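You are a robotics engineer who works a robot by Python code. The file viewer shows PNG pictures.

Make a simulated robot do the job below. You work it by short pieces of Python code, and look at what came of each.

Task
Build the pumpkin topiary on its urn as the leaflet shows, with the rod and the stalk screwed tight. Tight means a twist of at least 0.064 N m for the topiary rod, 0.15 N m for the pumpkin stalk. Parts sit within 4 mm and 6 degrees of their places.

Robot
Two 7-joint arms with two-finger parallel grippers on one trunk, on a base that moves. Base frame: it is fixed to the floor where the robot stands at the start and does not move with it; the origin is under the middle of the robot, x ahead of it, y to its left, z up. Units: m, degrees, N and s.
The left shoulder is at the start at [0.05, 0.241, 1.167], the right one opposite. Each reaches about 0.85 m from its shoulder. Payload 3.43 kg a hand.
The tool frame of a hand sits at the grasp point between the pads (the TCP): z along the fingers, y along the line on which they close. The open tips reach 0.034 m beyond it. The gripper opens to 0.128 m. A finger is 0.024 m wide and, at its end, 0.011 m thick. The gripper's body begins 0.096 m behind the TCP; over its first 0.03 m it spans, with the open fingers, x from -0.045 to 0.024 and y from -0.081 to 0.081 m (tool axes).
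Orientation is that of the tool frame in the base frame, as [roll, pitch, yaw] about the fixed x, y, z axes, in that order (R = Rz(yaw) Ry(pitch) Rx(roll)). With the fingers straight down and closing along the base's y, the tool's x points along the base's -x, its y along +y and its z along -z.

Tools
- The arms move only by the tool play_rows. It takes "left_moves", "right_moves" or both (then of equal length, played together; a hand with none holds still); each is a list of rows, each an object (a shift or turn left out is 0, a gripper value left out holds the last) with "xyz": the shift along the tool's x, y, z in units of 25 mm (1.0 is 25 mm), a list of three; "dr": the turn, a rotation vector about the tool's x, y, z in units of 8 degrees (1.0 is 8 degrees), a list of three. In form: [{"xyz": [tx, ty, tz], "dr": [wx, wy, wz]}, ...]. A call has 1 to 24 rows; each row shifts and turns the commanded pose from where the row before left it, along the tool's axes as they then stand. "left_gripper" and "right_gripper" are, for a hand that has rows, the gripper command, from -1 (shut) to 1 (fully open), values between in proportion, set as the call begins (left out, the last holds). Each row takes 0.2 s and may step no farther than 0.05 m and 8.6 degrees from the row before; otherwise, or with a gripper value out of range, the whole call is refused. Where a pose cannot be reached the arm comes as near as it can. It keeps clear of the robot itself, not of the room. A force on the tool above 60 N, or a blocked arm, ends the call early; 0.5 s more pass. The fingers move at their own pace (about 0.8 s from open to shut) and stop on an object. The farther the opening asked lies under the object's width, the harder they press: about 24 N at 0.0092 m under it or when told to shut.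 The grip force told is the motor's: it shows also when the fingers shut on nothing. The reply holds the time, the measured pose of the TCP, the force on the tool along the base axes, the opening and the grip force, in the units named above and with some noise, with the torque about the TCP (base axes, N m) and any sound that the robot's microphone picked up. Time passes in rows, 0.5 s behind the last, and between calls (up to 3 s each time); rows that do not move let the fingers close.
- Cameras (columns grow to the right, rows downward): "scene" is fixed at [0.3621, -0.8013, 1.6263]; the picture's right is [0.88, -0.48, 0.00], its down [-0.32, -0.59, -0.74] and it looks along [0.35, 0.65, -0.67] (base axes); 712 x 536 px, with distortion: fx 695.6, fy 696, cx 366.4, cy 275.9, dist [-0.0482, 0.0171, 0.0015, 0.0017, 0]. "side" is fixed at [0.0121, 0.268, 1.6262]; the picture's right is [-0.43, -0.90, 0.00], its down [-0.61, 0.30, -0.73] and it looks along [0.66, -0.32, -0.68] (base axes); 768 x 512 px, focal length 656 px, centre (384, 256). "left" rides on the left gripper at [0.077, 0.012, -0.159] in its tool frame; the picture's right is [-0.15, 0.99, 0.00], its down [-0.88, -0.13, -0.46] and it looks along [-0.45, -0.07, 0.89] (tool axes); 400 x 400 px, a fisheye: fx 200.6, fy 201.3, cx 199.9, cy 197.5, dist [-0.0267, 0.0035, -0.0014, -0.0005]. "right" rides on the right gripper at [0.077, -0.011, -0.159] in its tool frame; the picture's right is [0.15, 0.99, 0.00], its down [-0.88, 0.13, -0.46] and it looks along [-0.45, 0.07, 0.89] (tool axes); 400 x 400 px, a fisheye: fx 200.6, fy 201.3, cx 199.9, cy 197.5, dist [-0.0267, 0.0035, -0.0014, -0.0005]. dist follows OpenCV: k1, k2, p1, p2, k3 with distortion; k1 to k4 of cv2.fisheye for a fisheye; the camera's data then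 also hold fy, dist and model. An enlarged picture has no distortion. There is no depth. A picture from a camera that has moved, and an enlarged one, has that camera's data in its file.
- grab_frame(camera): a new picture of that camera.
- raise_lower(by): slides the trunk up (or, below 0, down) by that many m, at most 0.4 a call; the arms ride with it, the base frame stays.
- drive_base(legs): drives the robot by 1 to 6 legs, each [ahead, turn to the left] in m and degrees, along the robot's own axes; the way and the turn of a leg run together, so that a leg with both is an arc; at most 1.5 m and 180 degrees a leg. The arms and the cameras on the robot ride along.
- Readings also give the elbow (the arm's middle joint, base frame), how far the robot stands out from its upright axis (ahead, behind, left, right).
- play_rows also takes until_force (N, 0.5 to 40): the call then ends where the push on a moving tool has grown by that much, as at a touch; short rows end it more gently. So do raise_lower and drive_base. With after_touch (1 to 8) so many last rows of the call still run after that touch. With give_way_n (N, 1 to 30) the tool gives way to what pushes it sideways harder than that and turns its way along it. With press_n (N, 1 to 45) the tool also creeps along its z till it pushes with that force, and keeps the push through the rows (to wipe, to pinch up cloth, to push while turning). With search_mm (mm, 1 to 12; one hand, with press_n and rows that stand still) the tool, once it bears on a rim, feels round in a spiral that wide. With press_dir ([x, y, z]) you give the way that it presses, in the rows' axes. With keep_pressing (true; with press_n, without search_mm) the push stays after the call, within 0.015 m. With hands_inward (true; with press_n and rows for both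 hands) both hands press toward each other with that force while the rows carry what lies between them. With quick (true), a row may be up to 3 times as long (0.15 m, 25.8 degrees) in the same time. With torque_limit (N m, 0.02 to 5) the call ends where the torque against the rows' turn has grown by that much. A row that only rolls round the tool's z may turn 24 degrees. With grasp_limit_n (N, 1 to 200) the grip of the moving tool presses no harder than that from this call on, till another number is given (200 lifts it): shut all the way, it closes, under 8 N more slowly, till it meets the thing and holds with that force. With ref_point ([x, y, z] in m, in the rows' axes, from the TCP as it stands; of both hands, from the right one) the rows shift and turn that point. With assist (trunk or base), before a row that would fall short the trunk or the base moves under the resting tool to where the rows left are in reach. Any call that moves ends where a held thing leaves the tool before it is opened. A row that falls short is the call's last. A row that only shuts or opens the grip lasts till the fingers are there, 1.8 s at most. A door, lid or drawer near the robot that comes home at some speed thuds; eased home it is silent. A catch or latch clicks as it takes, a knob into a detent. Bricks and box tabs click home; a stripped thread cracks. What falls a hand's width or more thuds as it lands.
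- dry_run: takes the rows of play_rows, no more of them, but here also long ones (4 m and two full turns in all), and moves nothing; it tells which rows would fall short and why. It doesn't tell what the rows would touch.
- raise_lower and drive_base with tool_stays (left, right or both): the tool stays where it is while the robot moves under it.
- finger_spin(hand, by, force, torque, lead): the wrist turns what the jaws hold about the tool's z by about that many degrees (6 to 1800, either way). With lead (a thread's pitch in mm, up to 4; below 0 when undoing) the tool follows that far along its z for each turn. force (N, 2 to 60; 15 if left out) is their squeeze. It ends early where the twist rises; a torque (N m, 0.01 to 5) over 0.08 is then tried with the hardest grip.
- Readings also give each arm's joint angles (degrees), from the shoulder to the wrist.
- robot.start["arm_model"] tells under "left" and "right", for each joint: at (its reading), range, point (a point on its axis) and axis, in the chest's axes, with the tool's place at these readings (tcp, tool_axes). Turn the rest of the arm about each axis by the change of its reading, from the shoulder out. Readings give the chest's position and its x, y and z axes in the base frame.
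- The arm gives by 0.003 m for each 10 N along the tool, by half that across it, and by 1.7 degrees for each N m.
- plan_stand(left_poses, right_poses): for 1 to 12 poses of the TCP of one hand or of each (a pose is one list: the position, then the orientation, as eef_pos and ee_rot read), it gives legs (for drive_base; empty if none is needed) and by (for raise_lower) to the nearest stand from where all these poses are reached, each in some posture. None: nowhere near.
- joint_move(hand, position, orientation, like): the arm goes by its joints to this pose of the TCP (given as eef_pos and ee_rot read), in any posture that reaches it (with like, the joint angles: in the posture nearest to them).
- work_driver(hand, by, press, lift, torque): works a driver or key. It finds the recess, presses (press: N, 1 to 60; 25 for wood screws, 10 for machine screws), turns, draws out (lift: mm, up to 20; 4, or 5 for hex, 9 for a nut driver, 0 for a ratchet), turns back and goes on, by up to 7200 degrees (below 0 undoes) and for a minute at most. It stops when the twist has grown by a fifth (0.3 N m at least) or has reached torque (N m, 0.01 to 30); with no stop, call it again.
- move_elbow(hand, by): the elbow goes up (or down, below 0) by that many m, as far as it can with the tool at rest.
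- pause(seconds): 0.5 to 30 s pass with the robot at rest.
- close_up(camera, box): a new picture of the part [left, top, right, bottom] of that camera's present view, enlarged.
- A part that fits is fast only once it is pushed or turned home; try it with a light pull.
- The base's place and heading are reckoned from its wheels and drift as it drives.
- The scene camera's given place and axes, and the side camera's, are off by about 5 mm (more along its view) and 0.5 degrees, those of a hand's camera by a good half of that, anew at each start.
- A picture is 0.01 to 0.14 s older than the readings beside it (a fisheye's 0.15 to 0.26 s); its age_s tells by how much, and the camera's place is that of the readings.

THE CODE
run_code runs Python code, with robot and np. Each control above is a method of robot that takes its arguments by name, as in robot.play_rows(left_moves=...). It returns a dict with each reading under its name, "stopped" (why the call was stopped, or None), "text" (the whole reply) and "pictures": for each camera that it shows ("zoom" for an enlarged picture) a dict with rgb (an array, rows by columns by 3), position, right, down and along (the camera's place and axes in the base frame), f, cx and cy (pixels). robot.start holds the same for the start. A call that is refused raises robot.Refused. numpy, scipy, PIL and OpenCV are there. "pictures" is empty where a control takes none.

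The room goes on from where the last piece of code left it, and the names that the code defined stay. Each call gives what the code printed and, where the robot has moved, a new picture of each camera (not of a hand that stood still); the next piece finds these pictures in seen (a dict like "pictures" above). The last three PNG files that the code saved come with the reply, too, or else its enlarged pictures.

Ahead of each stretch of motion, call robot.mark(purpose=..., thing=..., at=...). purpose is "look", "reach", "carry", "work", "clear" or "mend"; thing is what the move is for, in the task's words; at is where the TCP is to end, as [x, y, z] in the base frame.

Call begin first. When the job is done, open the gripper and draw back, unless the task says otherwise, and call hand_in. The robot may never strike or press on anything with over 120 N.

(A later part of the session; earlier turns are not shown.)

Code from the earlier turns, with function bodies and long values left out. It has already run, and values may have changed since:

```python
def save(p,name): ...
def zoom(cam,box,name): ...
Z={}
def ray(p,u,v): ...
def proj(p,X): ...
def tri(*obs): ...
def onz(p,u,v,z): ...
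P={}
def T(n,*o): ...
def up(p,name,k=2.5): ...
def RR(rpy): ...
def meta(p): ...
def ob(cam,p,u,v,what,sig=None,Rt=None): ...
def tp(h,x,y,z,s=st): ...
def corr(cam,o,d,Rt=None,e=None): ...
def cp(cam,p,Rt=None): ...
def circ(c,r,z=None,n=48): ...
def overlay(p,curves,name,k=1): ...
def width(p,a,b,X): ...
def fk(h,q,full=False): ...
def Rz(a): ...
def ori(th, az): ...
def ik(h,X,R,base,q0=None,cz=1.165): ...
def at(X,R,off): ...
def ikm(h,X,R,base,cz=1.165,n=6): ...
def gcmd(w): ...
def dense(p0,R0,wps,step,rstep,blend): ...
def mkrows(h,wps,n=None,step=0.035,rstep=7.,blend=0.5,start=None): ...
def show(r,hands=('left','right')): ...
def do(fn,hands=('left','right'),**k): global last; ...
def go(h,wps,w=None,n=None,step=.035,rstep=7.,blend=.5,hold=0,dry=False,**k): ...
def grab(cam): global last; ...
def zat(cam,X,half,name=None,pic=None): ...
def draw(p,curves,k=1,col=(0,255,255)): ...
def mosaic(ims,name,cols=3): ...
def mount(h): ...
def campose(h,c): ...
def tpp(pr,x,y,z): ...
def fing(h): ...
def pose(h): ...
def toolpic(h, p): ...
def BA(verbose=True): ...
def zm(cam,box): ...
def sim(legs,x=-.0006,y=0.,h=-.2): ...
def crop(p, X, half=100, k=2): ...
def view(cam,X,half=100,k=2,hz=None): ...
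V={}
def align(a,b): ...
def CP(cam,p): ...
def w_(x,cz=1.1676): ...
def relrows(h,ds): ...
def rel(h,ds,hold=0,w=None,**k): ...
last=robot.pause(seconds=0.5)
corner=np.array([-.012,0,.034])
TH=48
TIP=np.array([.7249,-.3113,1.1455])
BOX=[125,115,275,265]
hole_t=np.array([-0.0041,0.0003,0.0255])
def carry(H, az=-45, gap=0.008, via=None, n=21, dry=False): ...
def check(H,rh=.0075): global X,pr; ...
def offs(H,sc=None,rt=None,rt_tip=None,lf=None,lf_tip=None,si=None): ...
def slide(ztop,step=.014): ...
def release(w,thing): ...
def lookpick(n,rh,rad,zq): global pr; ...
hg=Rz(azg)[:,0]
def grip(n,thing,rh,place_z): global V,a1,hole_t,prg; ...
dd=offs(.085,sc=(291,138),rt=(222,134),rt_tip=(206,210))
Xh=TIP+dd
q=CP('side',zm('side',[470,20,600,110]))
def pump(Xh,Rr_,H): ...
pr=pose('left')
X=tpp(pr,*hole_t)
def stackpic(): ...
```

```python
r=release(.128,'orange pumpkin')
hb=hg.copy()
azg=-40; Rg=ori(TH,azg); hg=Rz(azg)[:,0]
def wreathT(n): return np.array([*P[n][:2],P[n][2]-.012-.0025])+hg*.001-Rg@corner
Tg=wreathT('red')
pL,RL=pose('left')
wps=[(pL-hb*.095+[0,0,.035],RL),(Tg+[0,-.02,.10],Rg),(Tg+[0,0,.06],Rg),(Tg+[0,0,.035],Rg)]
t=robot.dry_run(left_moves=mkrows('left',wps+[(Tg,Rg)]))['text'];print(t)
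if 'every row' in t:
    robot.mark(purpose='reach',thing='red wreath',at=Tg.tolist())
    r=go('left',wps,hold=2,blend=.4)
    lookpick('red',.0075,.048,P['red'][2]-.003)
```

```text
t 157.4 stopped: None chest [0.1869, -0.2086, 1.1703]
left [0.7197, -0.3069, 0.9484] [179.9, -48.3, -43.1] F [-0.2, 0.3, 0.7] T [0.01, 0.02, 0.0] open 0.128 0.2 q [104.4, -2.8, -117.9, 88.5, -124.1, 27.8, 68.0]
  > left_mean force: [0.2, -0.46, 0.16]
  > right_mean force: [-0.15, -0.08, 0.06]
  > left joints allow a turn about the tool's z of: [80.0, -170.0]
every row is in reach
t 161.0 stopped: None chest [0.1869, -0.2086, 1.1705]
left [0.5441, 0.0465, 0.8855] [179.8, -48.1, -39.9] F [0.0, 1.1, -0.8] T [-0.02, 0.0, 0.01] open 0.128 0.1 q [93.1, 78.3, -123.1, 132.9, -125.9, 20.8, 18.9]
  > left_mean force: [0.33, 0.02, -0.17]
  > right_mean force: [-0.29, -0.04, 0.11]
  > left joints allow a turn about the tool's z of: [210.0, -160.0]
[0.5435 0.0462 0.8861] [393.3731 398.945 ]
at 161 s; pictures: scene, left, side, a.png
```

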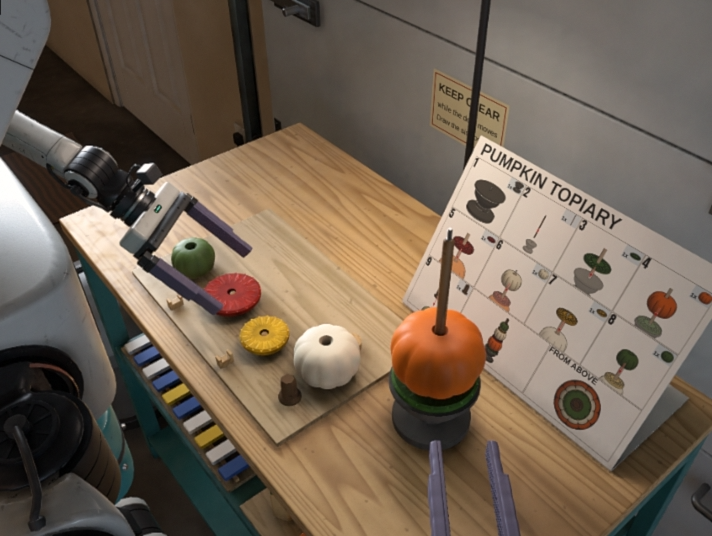

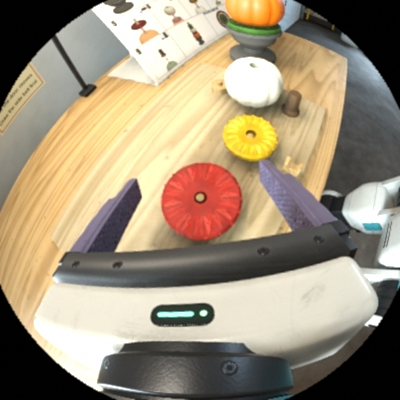

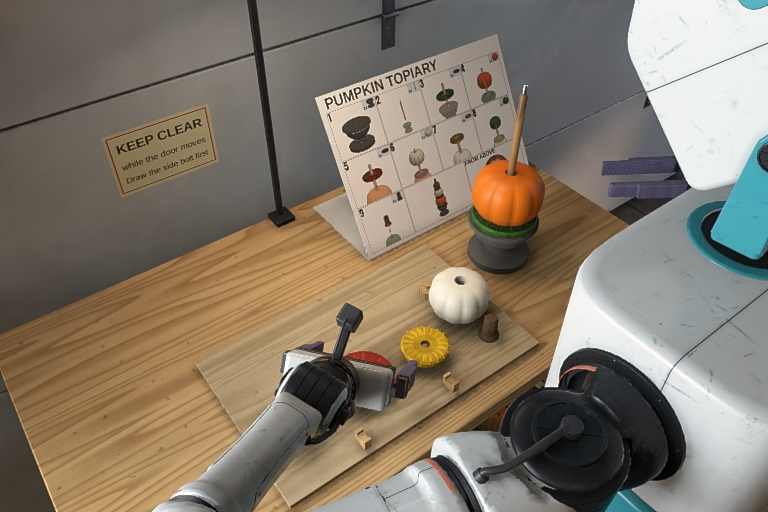

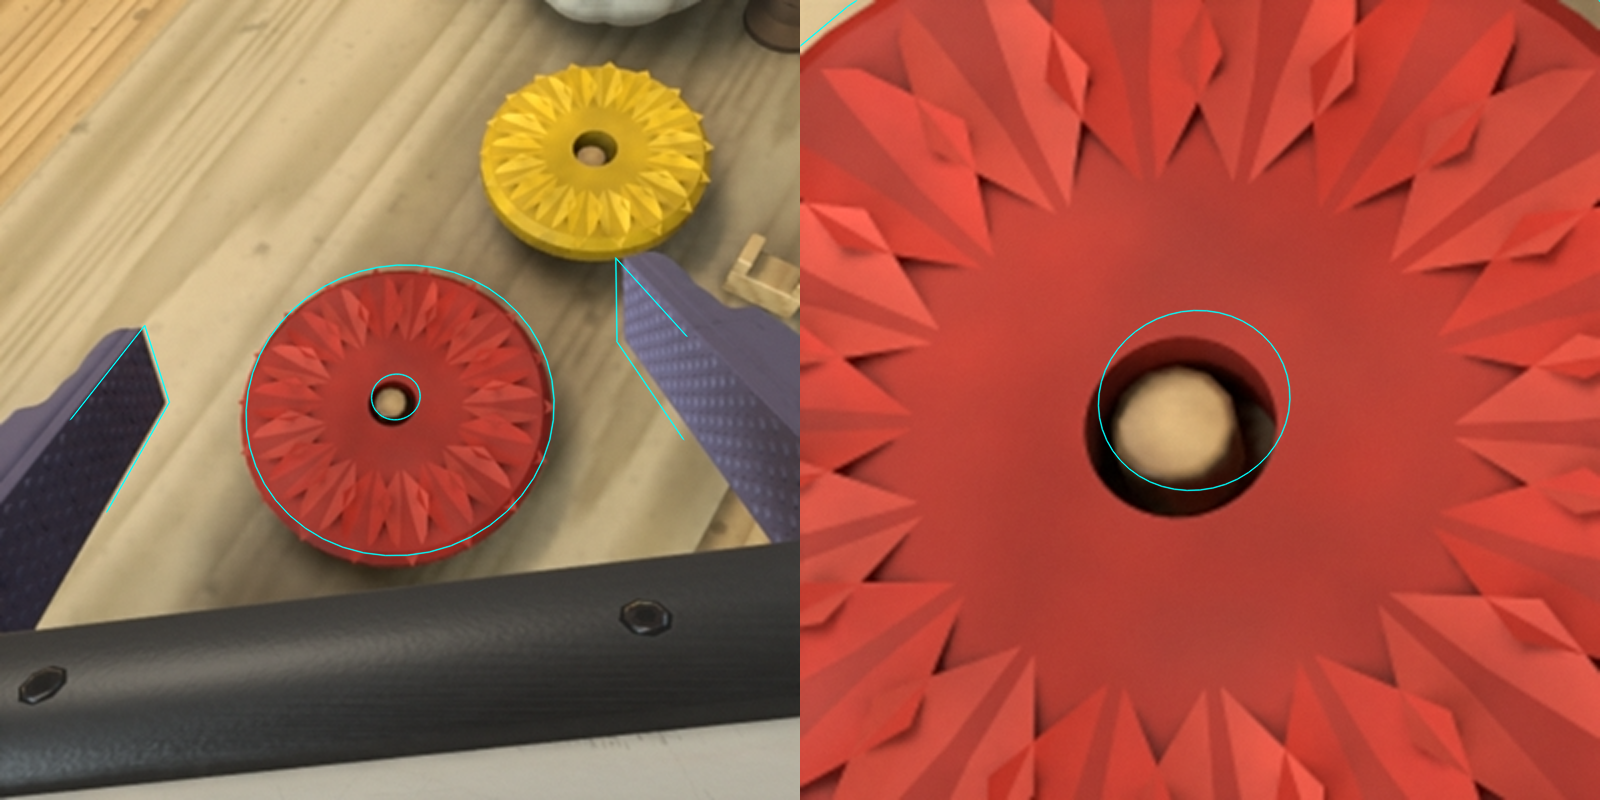

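```python
def CP(cam,p):
    if cam in('scene','side'): return cp(cam,p)
    pp,R=pose(cam); t,M=mount(cam); q=dict(p); q['position']=pp+R@t; q['right'],q['down'],q['along']=(R@M).T
    return cp(cam,q,R)
P['red']=onz(CP('left',V['h']),380/2,426/2,P['red'][2]); print(P['red'])
Tg=wreathT('red')
r=go('left',[(Tg,Rg)],step=.01,until_force=3.5,w=.112)
if r['stopped'] is None:
    grip('red','red wreath',.0075,0)
    if .09<last['left_opening']<.1:
        robot.mark(purpose='carry',thing='red wreath',at=[.713,-.30,1.014])
        pL,RL=pose('left')
        r=carry(.012,via=[(pL+[0,0,.055],RL)],n=20)
        check(.012)
```

```text
[0.5564 0.0375 0.8347]
t 162.8 stopped: None chest [0.187, -0.2086, 1.1705]
left [0.5445, 0.0452, 0.8532] [-179.7, -47.9, -40.4] F [0.0, -1.1, -0.3] T [0.0, 0.02, 0.01] open 0.1119 0.1 q [83.9, 75.9, -120.0, 129.4, -138.0, 17.7, 26.7]
  > left joints allow a turn about the tool's z of: [230.0, -160.0]
t 164.0 stopped: None chest [0.1869, -0.2086, 1.1705]
left [0.5446, 0.0452, 0.8533] [-179.7, -47.9, -40.4] F [0.1, 1.8, 0.2] T [0.02, 0.02, 0.02] open 0.0911 24.1 q [83.9, 75.9, -120.0, 129.4, -138.0, 17.7, 26.8]
  > left_mean force: [-0.07, -0.14, -0.22]
  > right_mean force: [0.04, -0.07, -0.05]
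  > left joints allow a turn about the tool's z of: [230.0, -160.0]
[-0.004  -0.0014  0.0231] [190.0766 209.7235]
every row is in reach
t 168.5 stopped: None chest [0.1869, -0.2087, 1.1697]
left [0.7146, -0.3015, 1.1821] [-179.6, -48.1, -45.2] F [-0.8, 0.3, 0.6] T [0.01, 0.0, 0.01] open 0.0911 23.7 q [117.3, 3.7, -91.6, 82.2, -85.2, 50.3, 30.1]
  > left_mean force: [0.02, -0.62, -0.53]
  > right_mean force: [0.18, 0.15, -0.52]
  > left joints allow a turn about the tool's z of: [200.0, -140.0]
hole [ 0.7262 -0.3102  1.164 ] tip [ 0.7249 -0.3113  1.1455]
a [274.8619 160.4311] [256.4088 303.459 ]
b [203.4006 200.0155] [196.3496 310.661 ]
c [176.4225 198.4176] [221.504 277.54 ]
d [213.585  177.2347] [204.2138 222.8221]
at 169 s; pictures: scene, left, side, a.png
```

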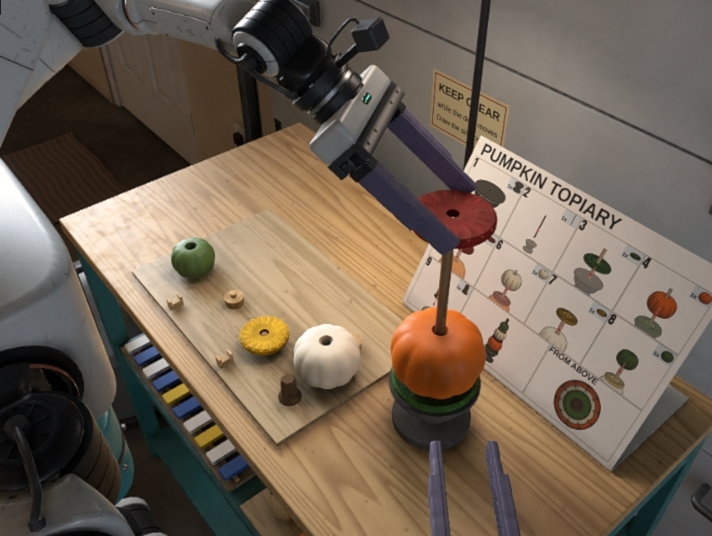

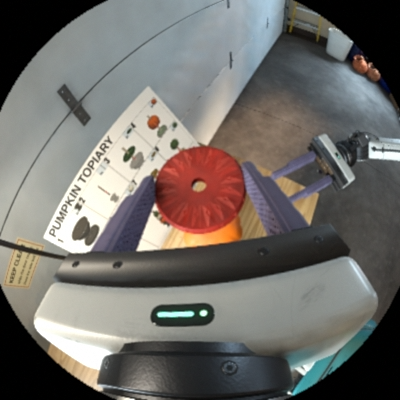

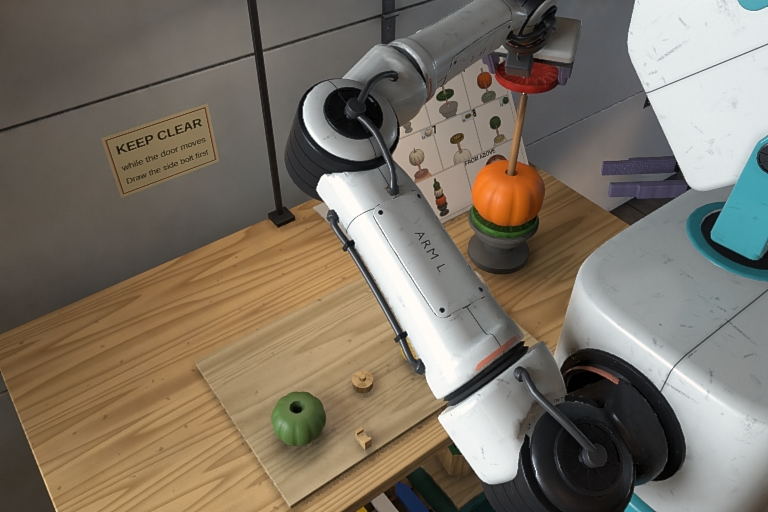

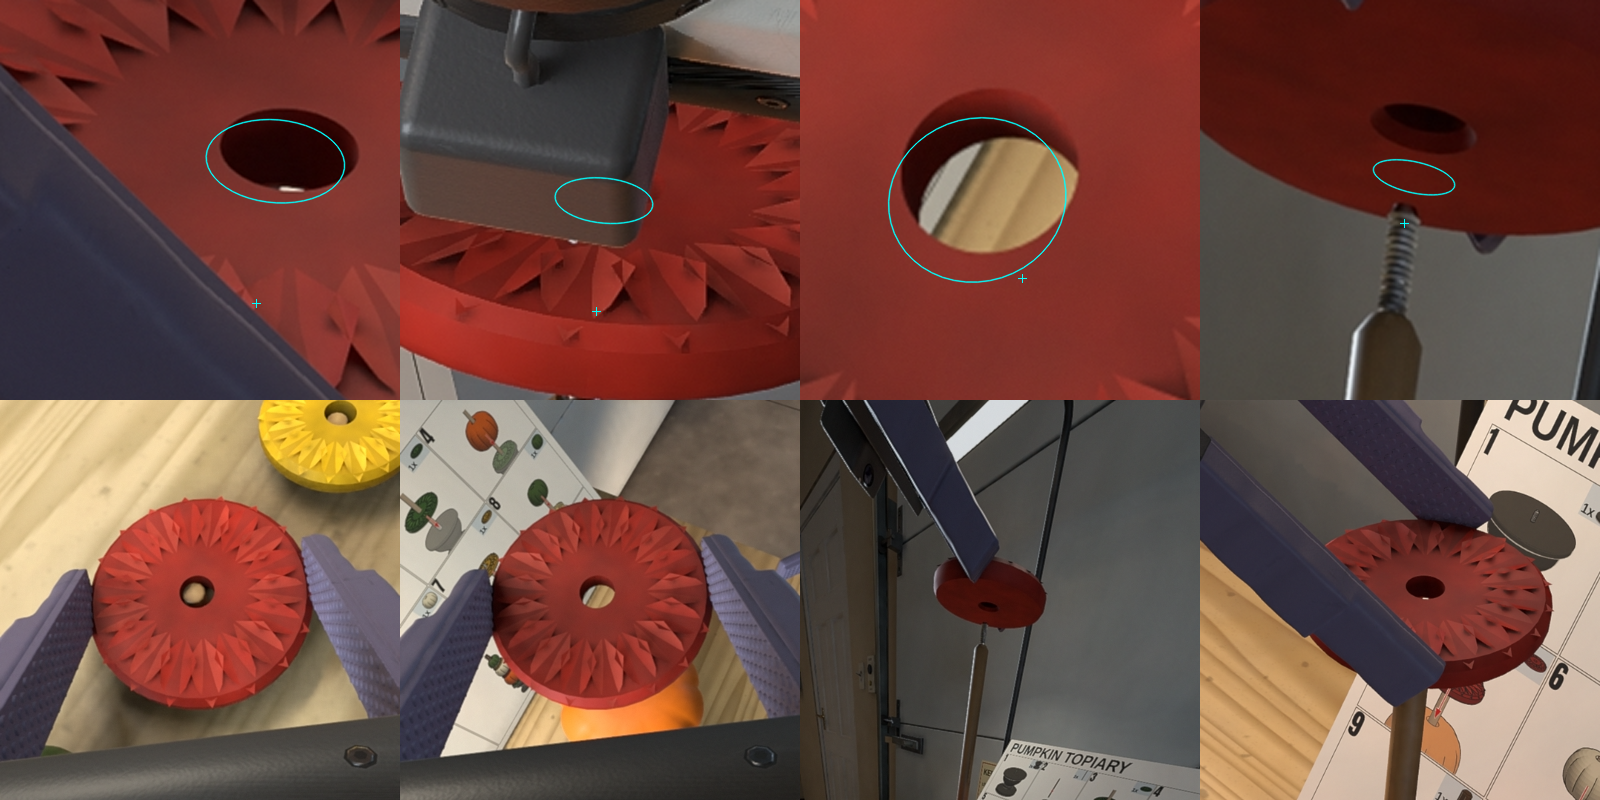

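```python
def rehole(u,v):
    global hole_t,X
    X=onz(V['c'],u,v,X[2]); hole_t=pr[1].T@(X-pr[0]); print('hole_t',hole_t,X-TIP)
rehole(190,170)
dd=offs(.012,sc=(289,149),rt=(224,128),rt_tip=(205,209))
def thread(dd,H,through=.03):
    n=int(np.ceil((dd[2]+through-.004)/.005))
    r=rel('left',[[-dd[0],-dd[1],-.004]]+[[0,0,-.005]]*n,hold=2 if n<22 else 0,until_force=3)
    pr=pose('left'); X=tpp(pr,*hole_t); print(X)
    mosaic([zat('left',X,25)['rgb'],view('scene',X,160,1.25)['rgb'],zm('left',BOX)['rgb']],'b.png')
    return r
if np.linalg.norm(dd[:2]-(X-TIP)[:2])<.002:
    r=thread(dd,.012)
```

```text
hole_t [-0.0024  0.      0.0249] [ 0.002  -0.0016  0.0185]
hole - tip [ 0.0008 -0.0018  0.0222] reckoned [ 0.002  -0.0016  0.0185] [-0.  -0.  -0.   0.1  0.  -0.3 -0.5 -0.1  1.5]
t 171.4 stopped: stopped in row 12 (left hand): the force on the tool changed by as much as was asked; the commanded pose now lies on the row's line, as far along as the tool got chest [0.1869, -0.2087, 1.1697]
left [0.7152, -0.2998, 1.1354] [-179.9, -48.2, -45.2] F [-1.1, -0.5, -0.3] T [0.02, 0.03, -0.02] open 0.0911 24.3 q [114.0, 4.8, -95.5, 87.1, -91.6, 45.7, 35.3]
  > left joints allow a turn about the tool's z of: [200.0, -140.0]
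  > stopped in row 12 (left hand): the force on the tool changed by as much as was asked; the commanded pose now lies on the row's line, as far along as the tool got
[ 0.7265 -0.3112  1.1166]
at 171 s; pictures: scene, left, side, b.png
```

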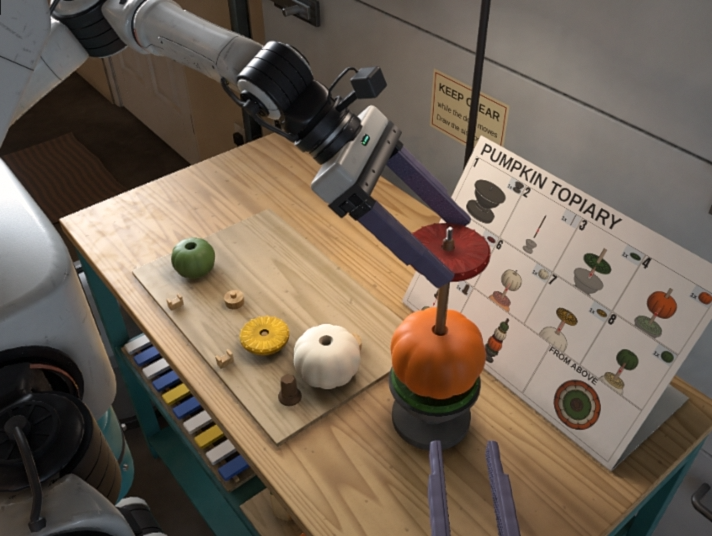

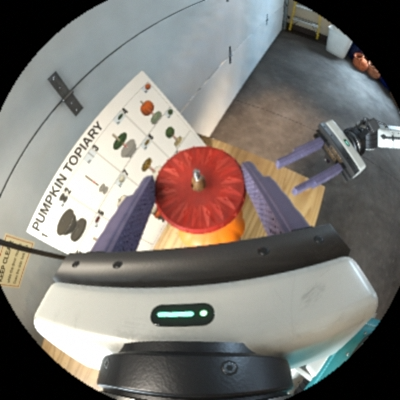

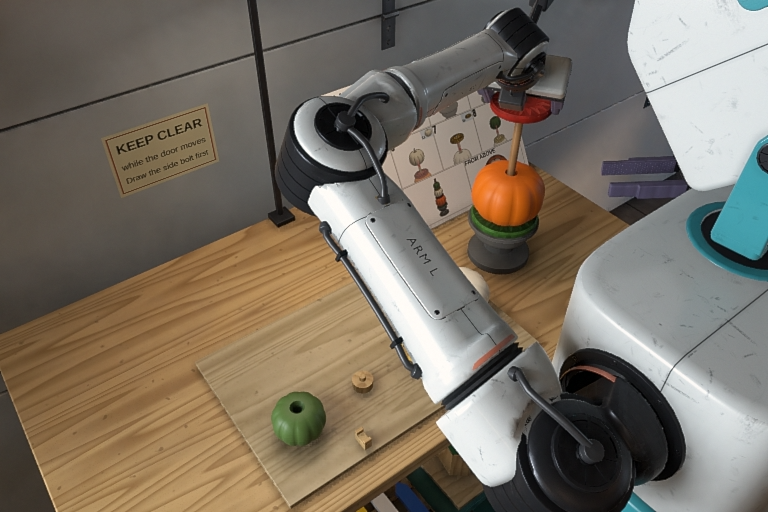

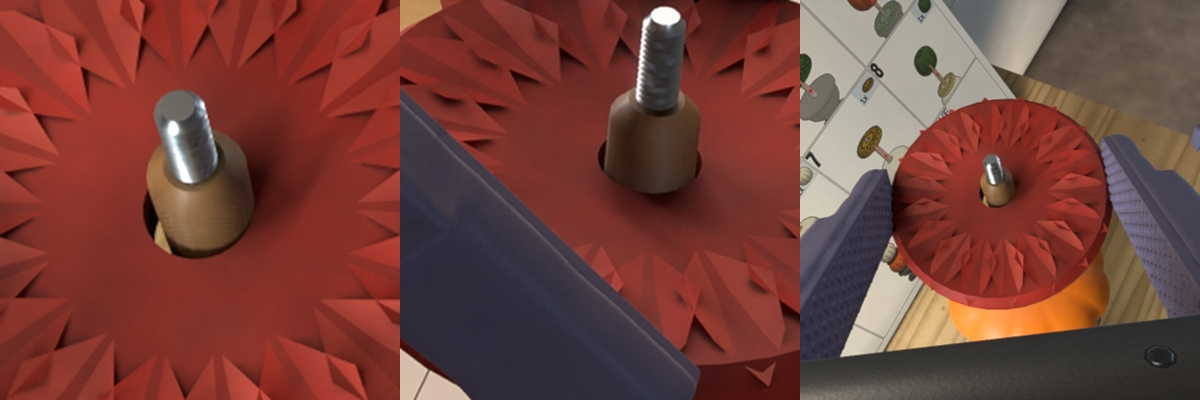

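```python
def slide(ztop,step=.014,side=(0,0)):
    pr=pose('left'); X=tpp(pr,*hole_t); dz=X[2]-ztop-.008
    if dz>.012:
        n=int(np.ceil(dz/step))+1; w=np.ones(n); w[0]=w[-1]=.5
        ds=[[0,0,-dz*k/w.sum()] for k in w]; ds[0][:2]=side
        rel('left',ds)
        r=rel('left',[[0,0,-.002]]*10,until_force=3)
    else:
        ds=[[0,0,-.002] for i in range(int(10+np.ceil(dz/.002)))]; ds[0][:2]=side
        r=rel('left',ds,until_force=3)
    pr=pose('left'); print(tpp(pr,*hole_t)); return r
r=slide(.995,step=.013,side=(-.0011,-.0011))
stackpic()
mosaic([zat('left',tpp(pose('left'),*hole_t),25)['rgb'],zat('right',[*TIP[:2],.99],35)['rgb']],'b.png')
```

```text
t 173.7 stopped: None chest [0.1869, -0.2086, 1.1704]
left [0.7136, -0.2993, 1.0204] [-179.9, -48.2, -45.1] F [0.0, -0.4, -0.1] T [0.01, -0.02, 0.0] open 0.0911 23.7 q [105.1, 3.8, -104.9, 91.9, -110.6, 37.0, 49.2]
  > left joints allow a turn about the tool's z of: [170.0, -160.0]
t 175.6 stopped: stopped in row 7 (left hand): the force on the tool changed by as much as was asked; the commanded pose now lies on the row's line, as far along as the tool got chest [0.1868, -0.2086, 1.1703]
left [0.7139, -0.2996, 1.0116] [-179.6, -48.4, -45.3] F [-0.3, 1.1, 0.8] T [0.0, 0.03, -0.02] open 0.0911 23.6 q [104.0, 3.8, -105.2, 92.1, -112.8, 36.8, 50.3]
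  > left joints allow a turn about the tool's z of: [160.0, -160.0]
  > stopped in row 7 (left hand): the force on the tool changed by as much as was asked; the commanded pose now lies on the row's line, as far along as the tool got
[ 0.7256 -0.3111  0.9947]
at 176 s; pictures: scene, left, side, a.png, b.png
```

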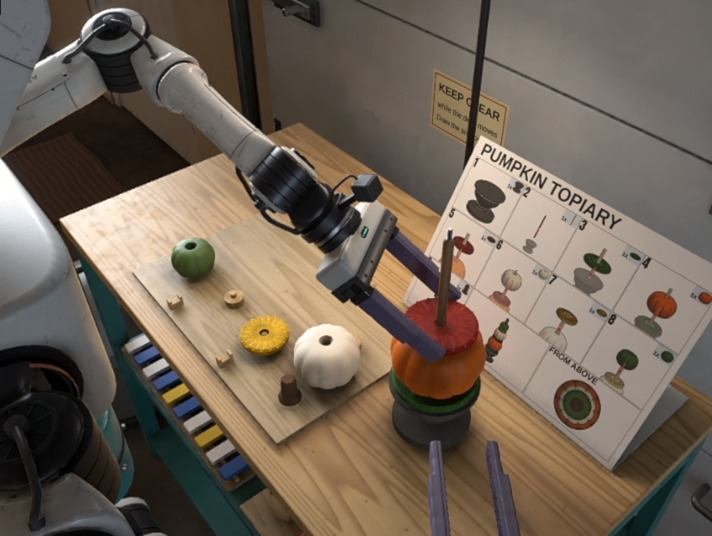

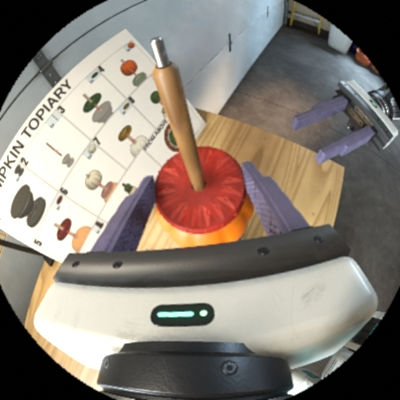

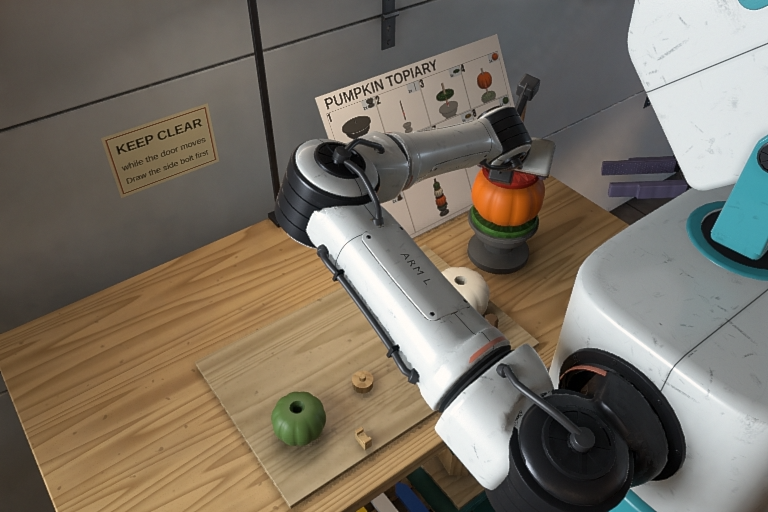

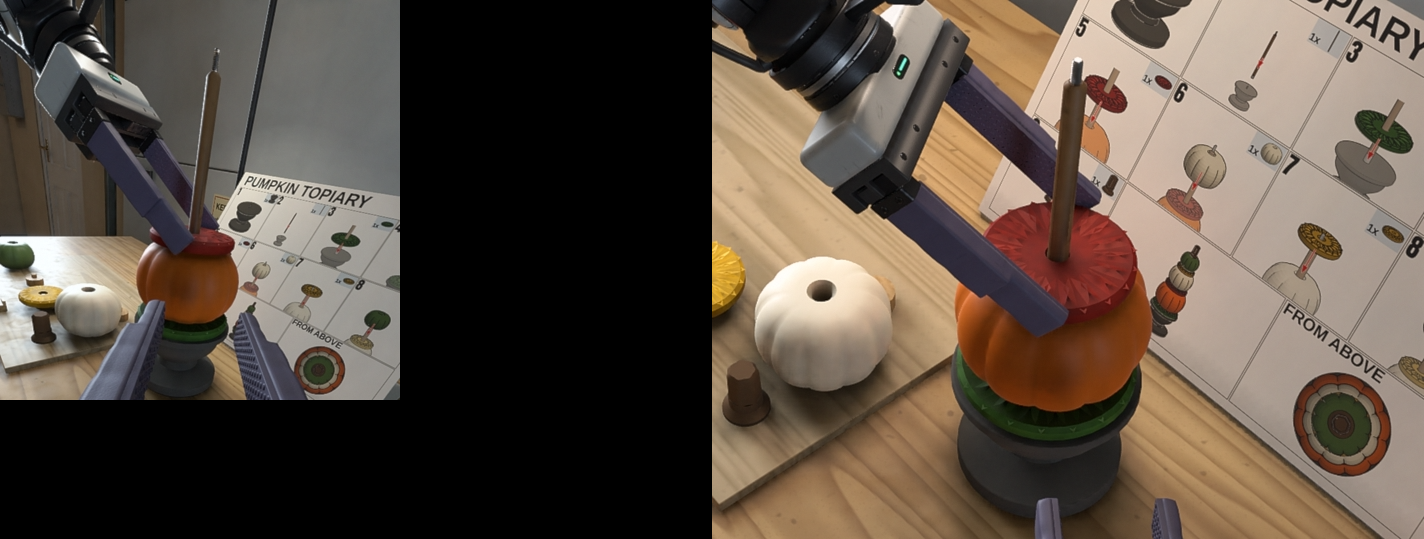

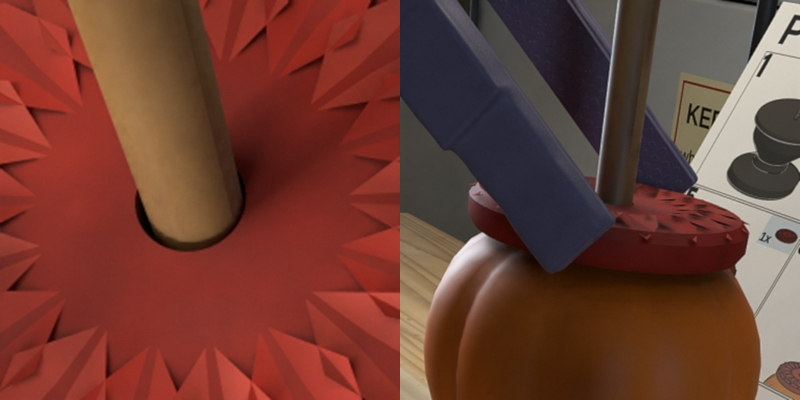

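```python
r=release(.116,'red wreath')
hb=Rz(-45)[:,0]
azg=-43.2; Rg=ori(34,azg); hg=Rz(azg)[:,0]
P['white'][:2]+=[-.0003,.0015]
zq=.843; Tg=at([*P['white'][:2],zq],Rg,[0,0,.012])
pL,RL=pose('left')
wps=[(pL-hb*.04+[0,0,.015],RL),(pL-hb*.11+[0,0.01,.0],RL),(Tg+[0,0,.085],Rg),(Tg+[0,0,.05],Rg)]
t=robot.dry_run(left_moves=mkrows('left',wps+[(Tg,Rg)]))['text'];print(t)
if 'every row' in t:
    robot.mark(purpose='reach',thing='white pumpkin',at=Tg.tolist())
    r=go('left',wps,hold=2,blend=.5,step=.028)
    lookpick('white',.0104,.0496,zq)
    print('stalk',P['stalk']); V['k']=CP('scene',zat('scene',P['stalk'],45)); mosaic([draw(V['k'],fing('left')+[circ(P['stalk'],.011)])],'b.png')
```

```text
t 176.1 stopped: None chest [0.1869, -0.2086, 1.1703]
left [0.7139, -0.2995, 1.0115] [-179.6, -48.4, -45.3] F [-0.2, -0.6, 0.6] T [-0.01, 0.03, -0.02] open 0.116 0.1 q [104.0, 3.9, -105.2, 92.1, -112.8, 36.8, 50.4]
  > left_mean force: [-0.01, -0.17, 0.3]
  > right_mean force: [-0.07, 0.24, -0.04]
  > left joints allow a turn about the tool's z of: [160.0, -160.0]
every row is in reach
t 178.6 stopped: None chest [0.1869, -0.2086, 1.1702]
left [0.6258, -0.1679, 0.9025] [179.5, -33.8, -43.1] F [-0.3, -0.3, 0.5] T [0.02, 0.0, 0.01] open 0.116 0.1 q [100.8, 21.5, -115.0, 113.5, -117.1, 41.5, 52.3]
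  > left_mean force: [0.55, -0.38, -0.15]
  > right_mean force: [0.0, 0.13, -0.24]
  > left joints allow a turn about the tool's z of: [290.0, -180.0]
[ 0.626  -0.1677  0.9031] [375.8645 409.2107]
stalk [ 0.5619 -0.1903  0.8495]
at 179 s; pictures: scene, left, side, a.png, b.png
```

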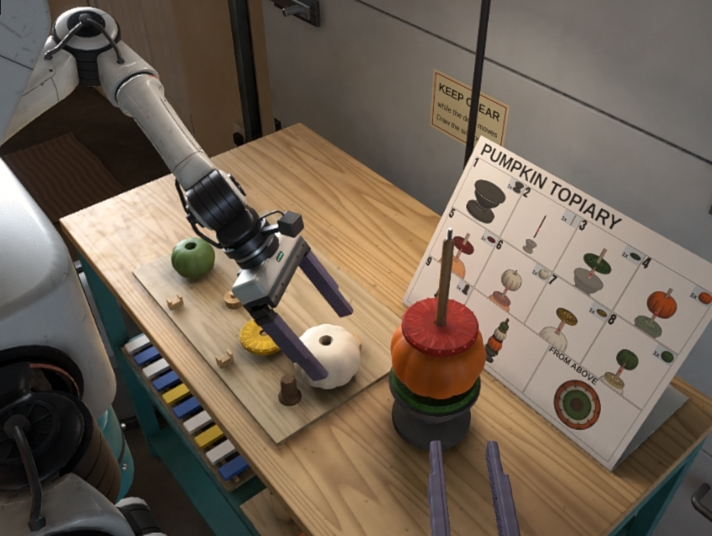

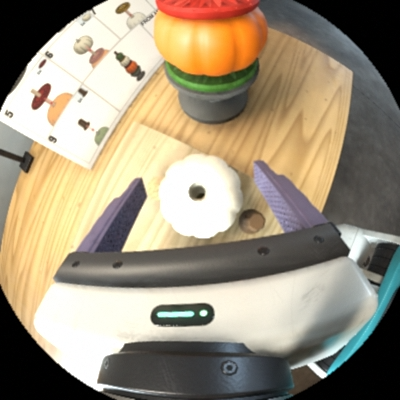

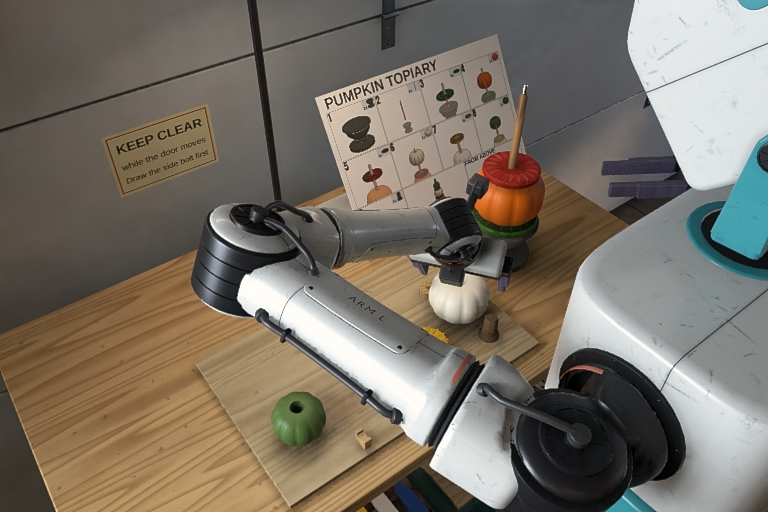

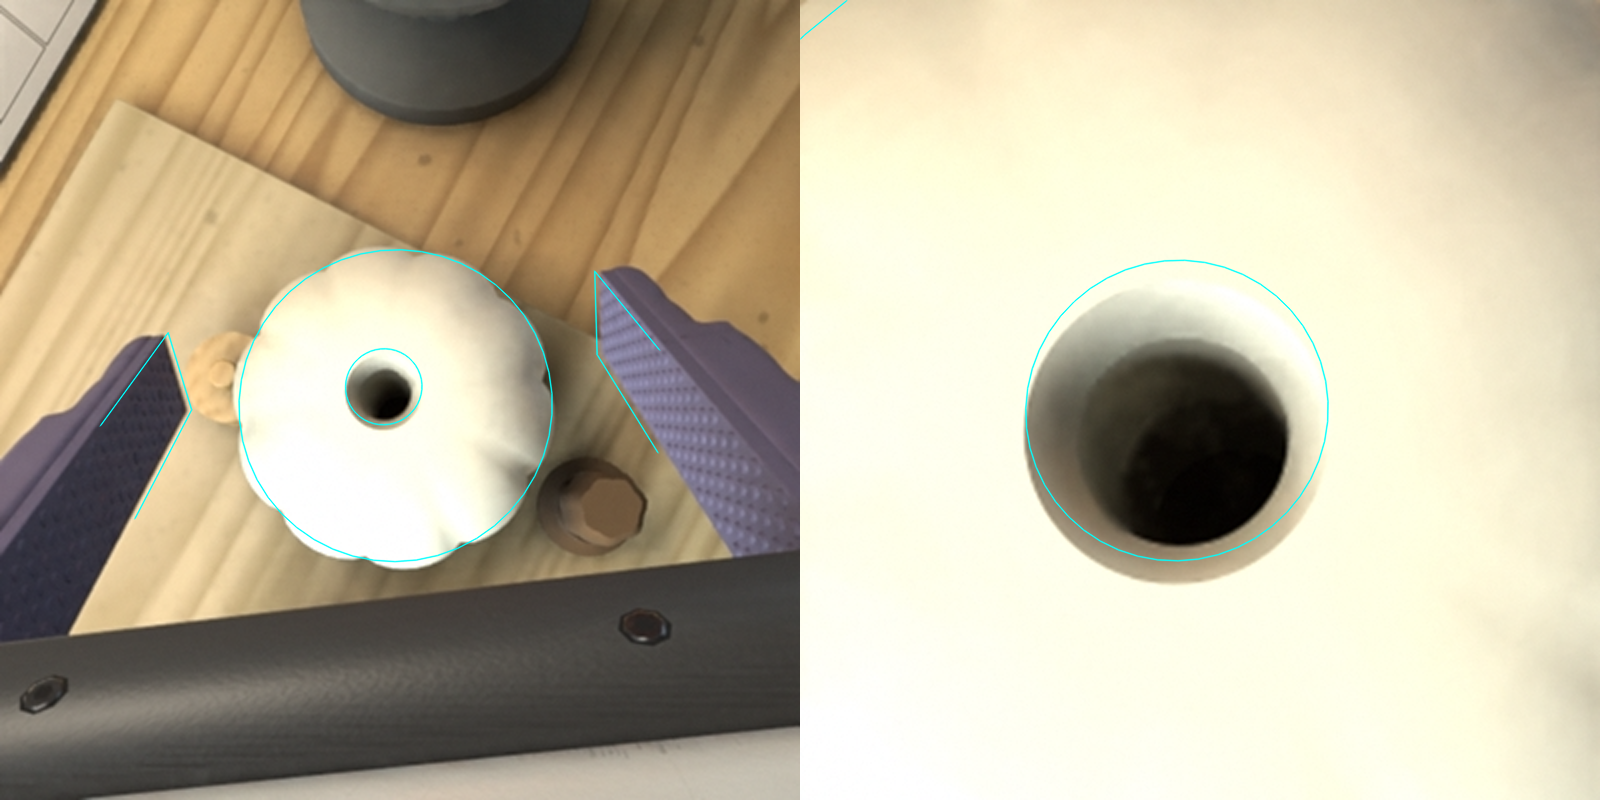

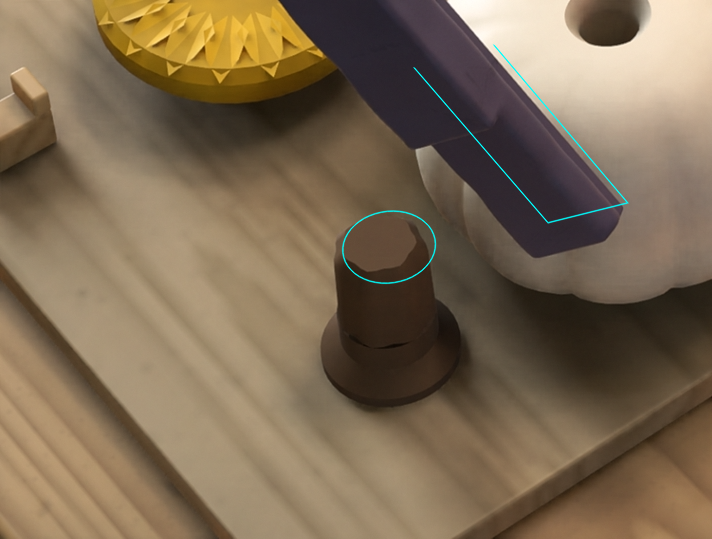

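```python
z=CP('left',zat('left',[*P['white'][:2],zq],90))
P['white']=onz(V['h'],374/2,432/2,P['white'][2]); print(P['white'])
peg,e=tri((z,222/2,374/2),(cp('side',Z['f1']),556,298)); print(peg,e,onz(z,111,187,.831))
sk=onz(z,612/2,507/2,P['stalk'][2]); print(sk)
for azq in(-43.2,-25.2,-7.2,-61.2,-79.2):
    f_=Rz(azq)[:,0];l_=Rz(azq)[:,1]
    print(azq,'peg fwd,left',(peg-P['white'])@f_,(peg-P['white'])@l_,'stalk',(sk-P['white'])@f_,(sk-P['white'])@l_)
print(width(cp('side',Z['f1']),(538,298),(574,298),peg),2*width(cp('side',Z['f1']),(498,312),(554,318),peg))
save(zat('left',sk,18),'a.png')
```

```text
[ 0.6308 -0.1701  0.8772]
[ 0.6856 -0.1426  0.8278] [0.0001, 0.0001] [ 0.6845 -0.1428  0.831 ]
[ 0.5603 -0.1878  0.8495]
-43.2 peg fwd,left 0.021082704993748883 0.05755491593385199 stalk -0.03931641339808483 -0.061177163224585863
-25.2 peg fwd,left 0.037836291098814964 0.04822306371324773 stalk -0.05629691426364976 -0.04603349983531553
-7.2 peg fwd,left 0.050886197410187683 0.034170802026549235 stalk -0.06776668091742252 -0.026383756747911557
-61.2 peg fwd,left 0.002265396832051538 0.06125289197417167 stalk -0.01848734805555557 -0.07033237963107371
-79.2 peg fwd,left -0.016773664155514862 0.05895500817406617 stalk 0.004151387723579516 -0.07260297268476848
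0.010180119873627895 0.031867490082428646
at 179 s; pictures: a.png
```

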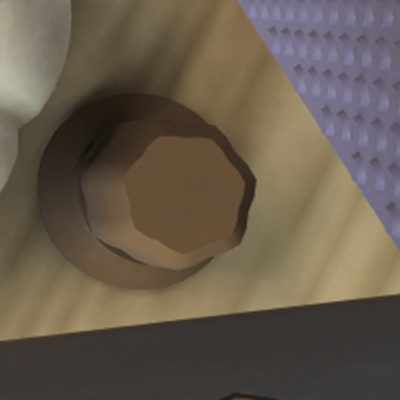

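```python
P['stalk']=sk
Tg=at([*P['white'][:2],zq],Rg,[0,0,.020])
r=go('left',[(Tg,Rg)],step=.01,until_force=3.5,w=.11)
if r['stopped'] is None:
    grip('white','white pumpkin',.0104,0); hole_t[1]=.0003
    if .088<last['left_opening']<.102:
        robot.mark(purpose='carry',thing='white pumpkin',at=[.717,-.304,1.047])
        pL,RL=pose('left')
        r=carry(.068,az=azg,via=[(pL+[0,0,.2],RL)],n=18)
        check(.068,.0104)
        def sidecheck():
            q=CP('side',zm('side',[470,20,600,110])); mosaic([draw(q,[np.array([TIP,TIP-[0,0,.1]])]+fing('left'),2)],'b.png')
        sidecheck()
```

```text
t 180.9 stopped: None chest [0.1868, -0.2088, 1.1712]
left [0.6239, -0.1623, 0.8594] [-179.9, -34.0, -42.9] F [-0.7, 0.3, 0.0] T [-0.02, -0.01, 0.01] open 0.11 0.1 q [94.4, 21.4, -117.2, 112.3, -127.3, 40.8, 56.4]
  > left joints allow a turn about the tool's z of: [290.0, -180.0]
t 182.0 stopped: None chest [0.1868, -0.2088, 1.1712]
left [0.6238, -0.1623, 0.8596] [-179.9, -34.0, -43.0] F [-0.2, -0.3, 0.1] T [-0.01, -0.03, 0.02] open 0.0935 24.0 q [94.3, 21.4, -117.1, 112.3, -127.3, 40.9, 56.4]
  > left_mean force: [-0.13, -0.12, 0.27]
  > right_mean force: [-0.01, -0.37, -0.17]
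  > left joints allow a turn about the tool's z of: [290.0, -180.0]
[ 0.0186  0.0007 -0.0081] [188.7057 206.0225]
every row is in reach
t 186.1 stopped: None chest [0.1878, -0.2077, 1.1691]
left [0.7163, -0.3045, 1.2053] [-179.8, -34.3, -43.1] F [0.1, 0.3, -0.6] T [0.0, -0.01, -0.02] open 0.0935 23.7 q [122.5, -7.7, -91.1, 59.8, -68.8, 68.1, 16.9]
  > left_mean force: [0.02, 0.66, -0.21]
  > right_mean force: [-0.05, 0.32, 0.11]
  > left joints allow a turn about the tool's z of: [190.0, -170.0]
hole [ 0.724  -0.3115  1.2227] tip [ 0.7249 -0.3113  1.1455]
a [280.2981 156.6763] [225.1751 741.7986]
b [205.2898 200.8469] [113.8583 718.9108]
c [171.2948 204.4008] [252.7291 366.4226]
d [210.9069 162.3256] [205.8773 234.1248]
at 186 s; pictures: scene, left, side, a.png, b.png
```

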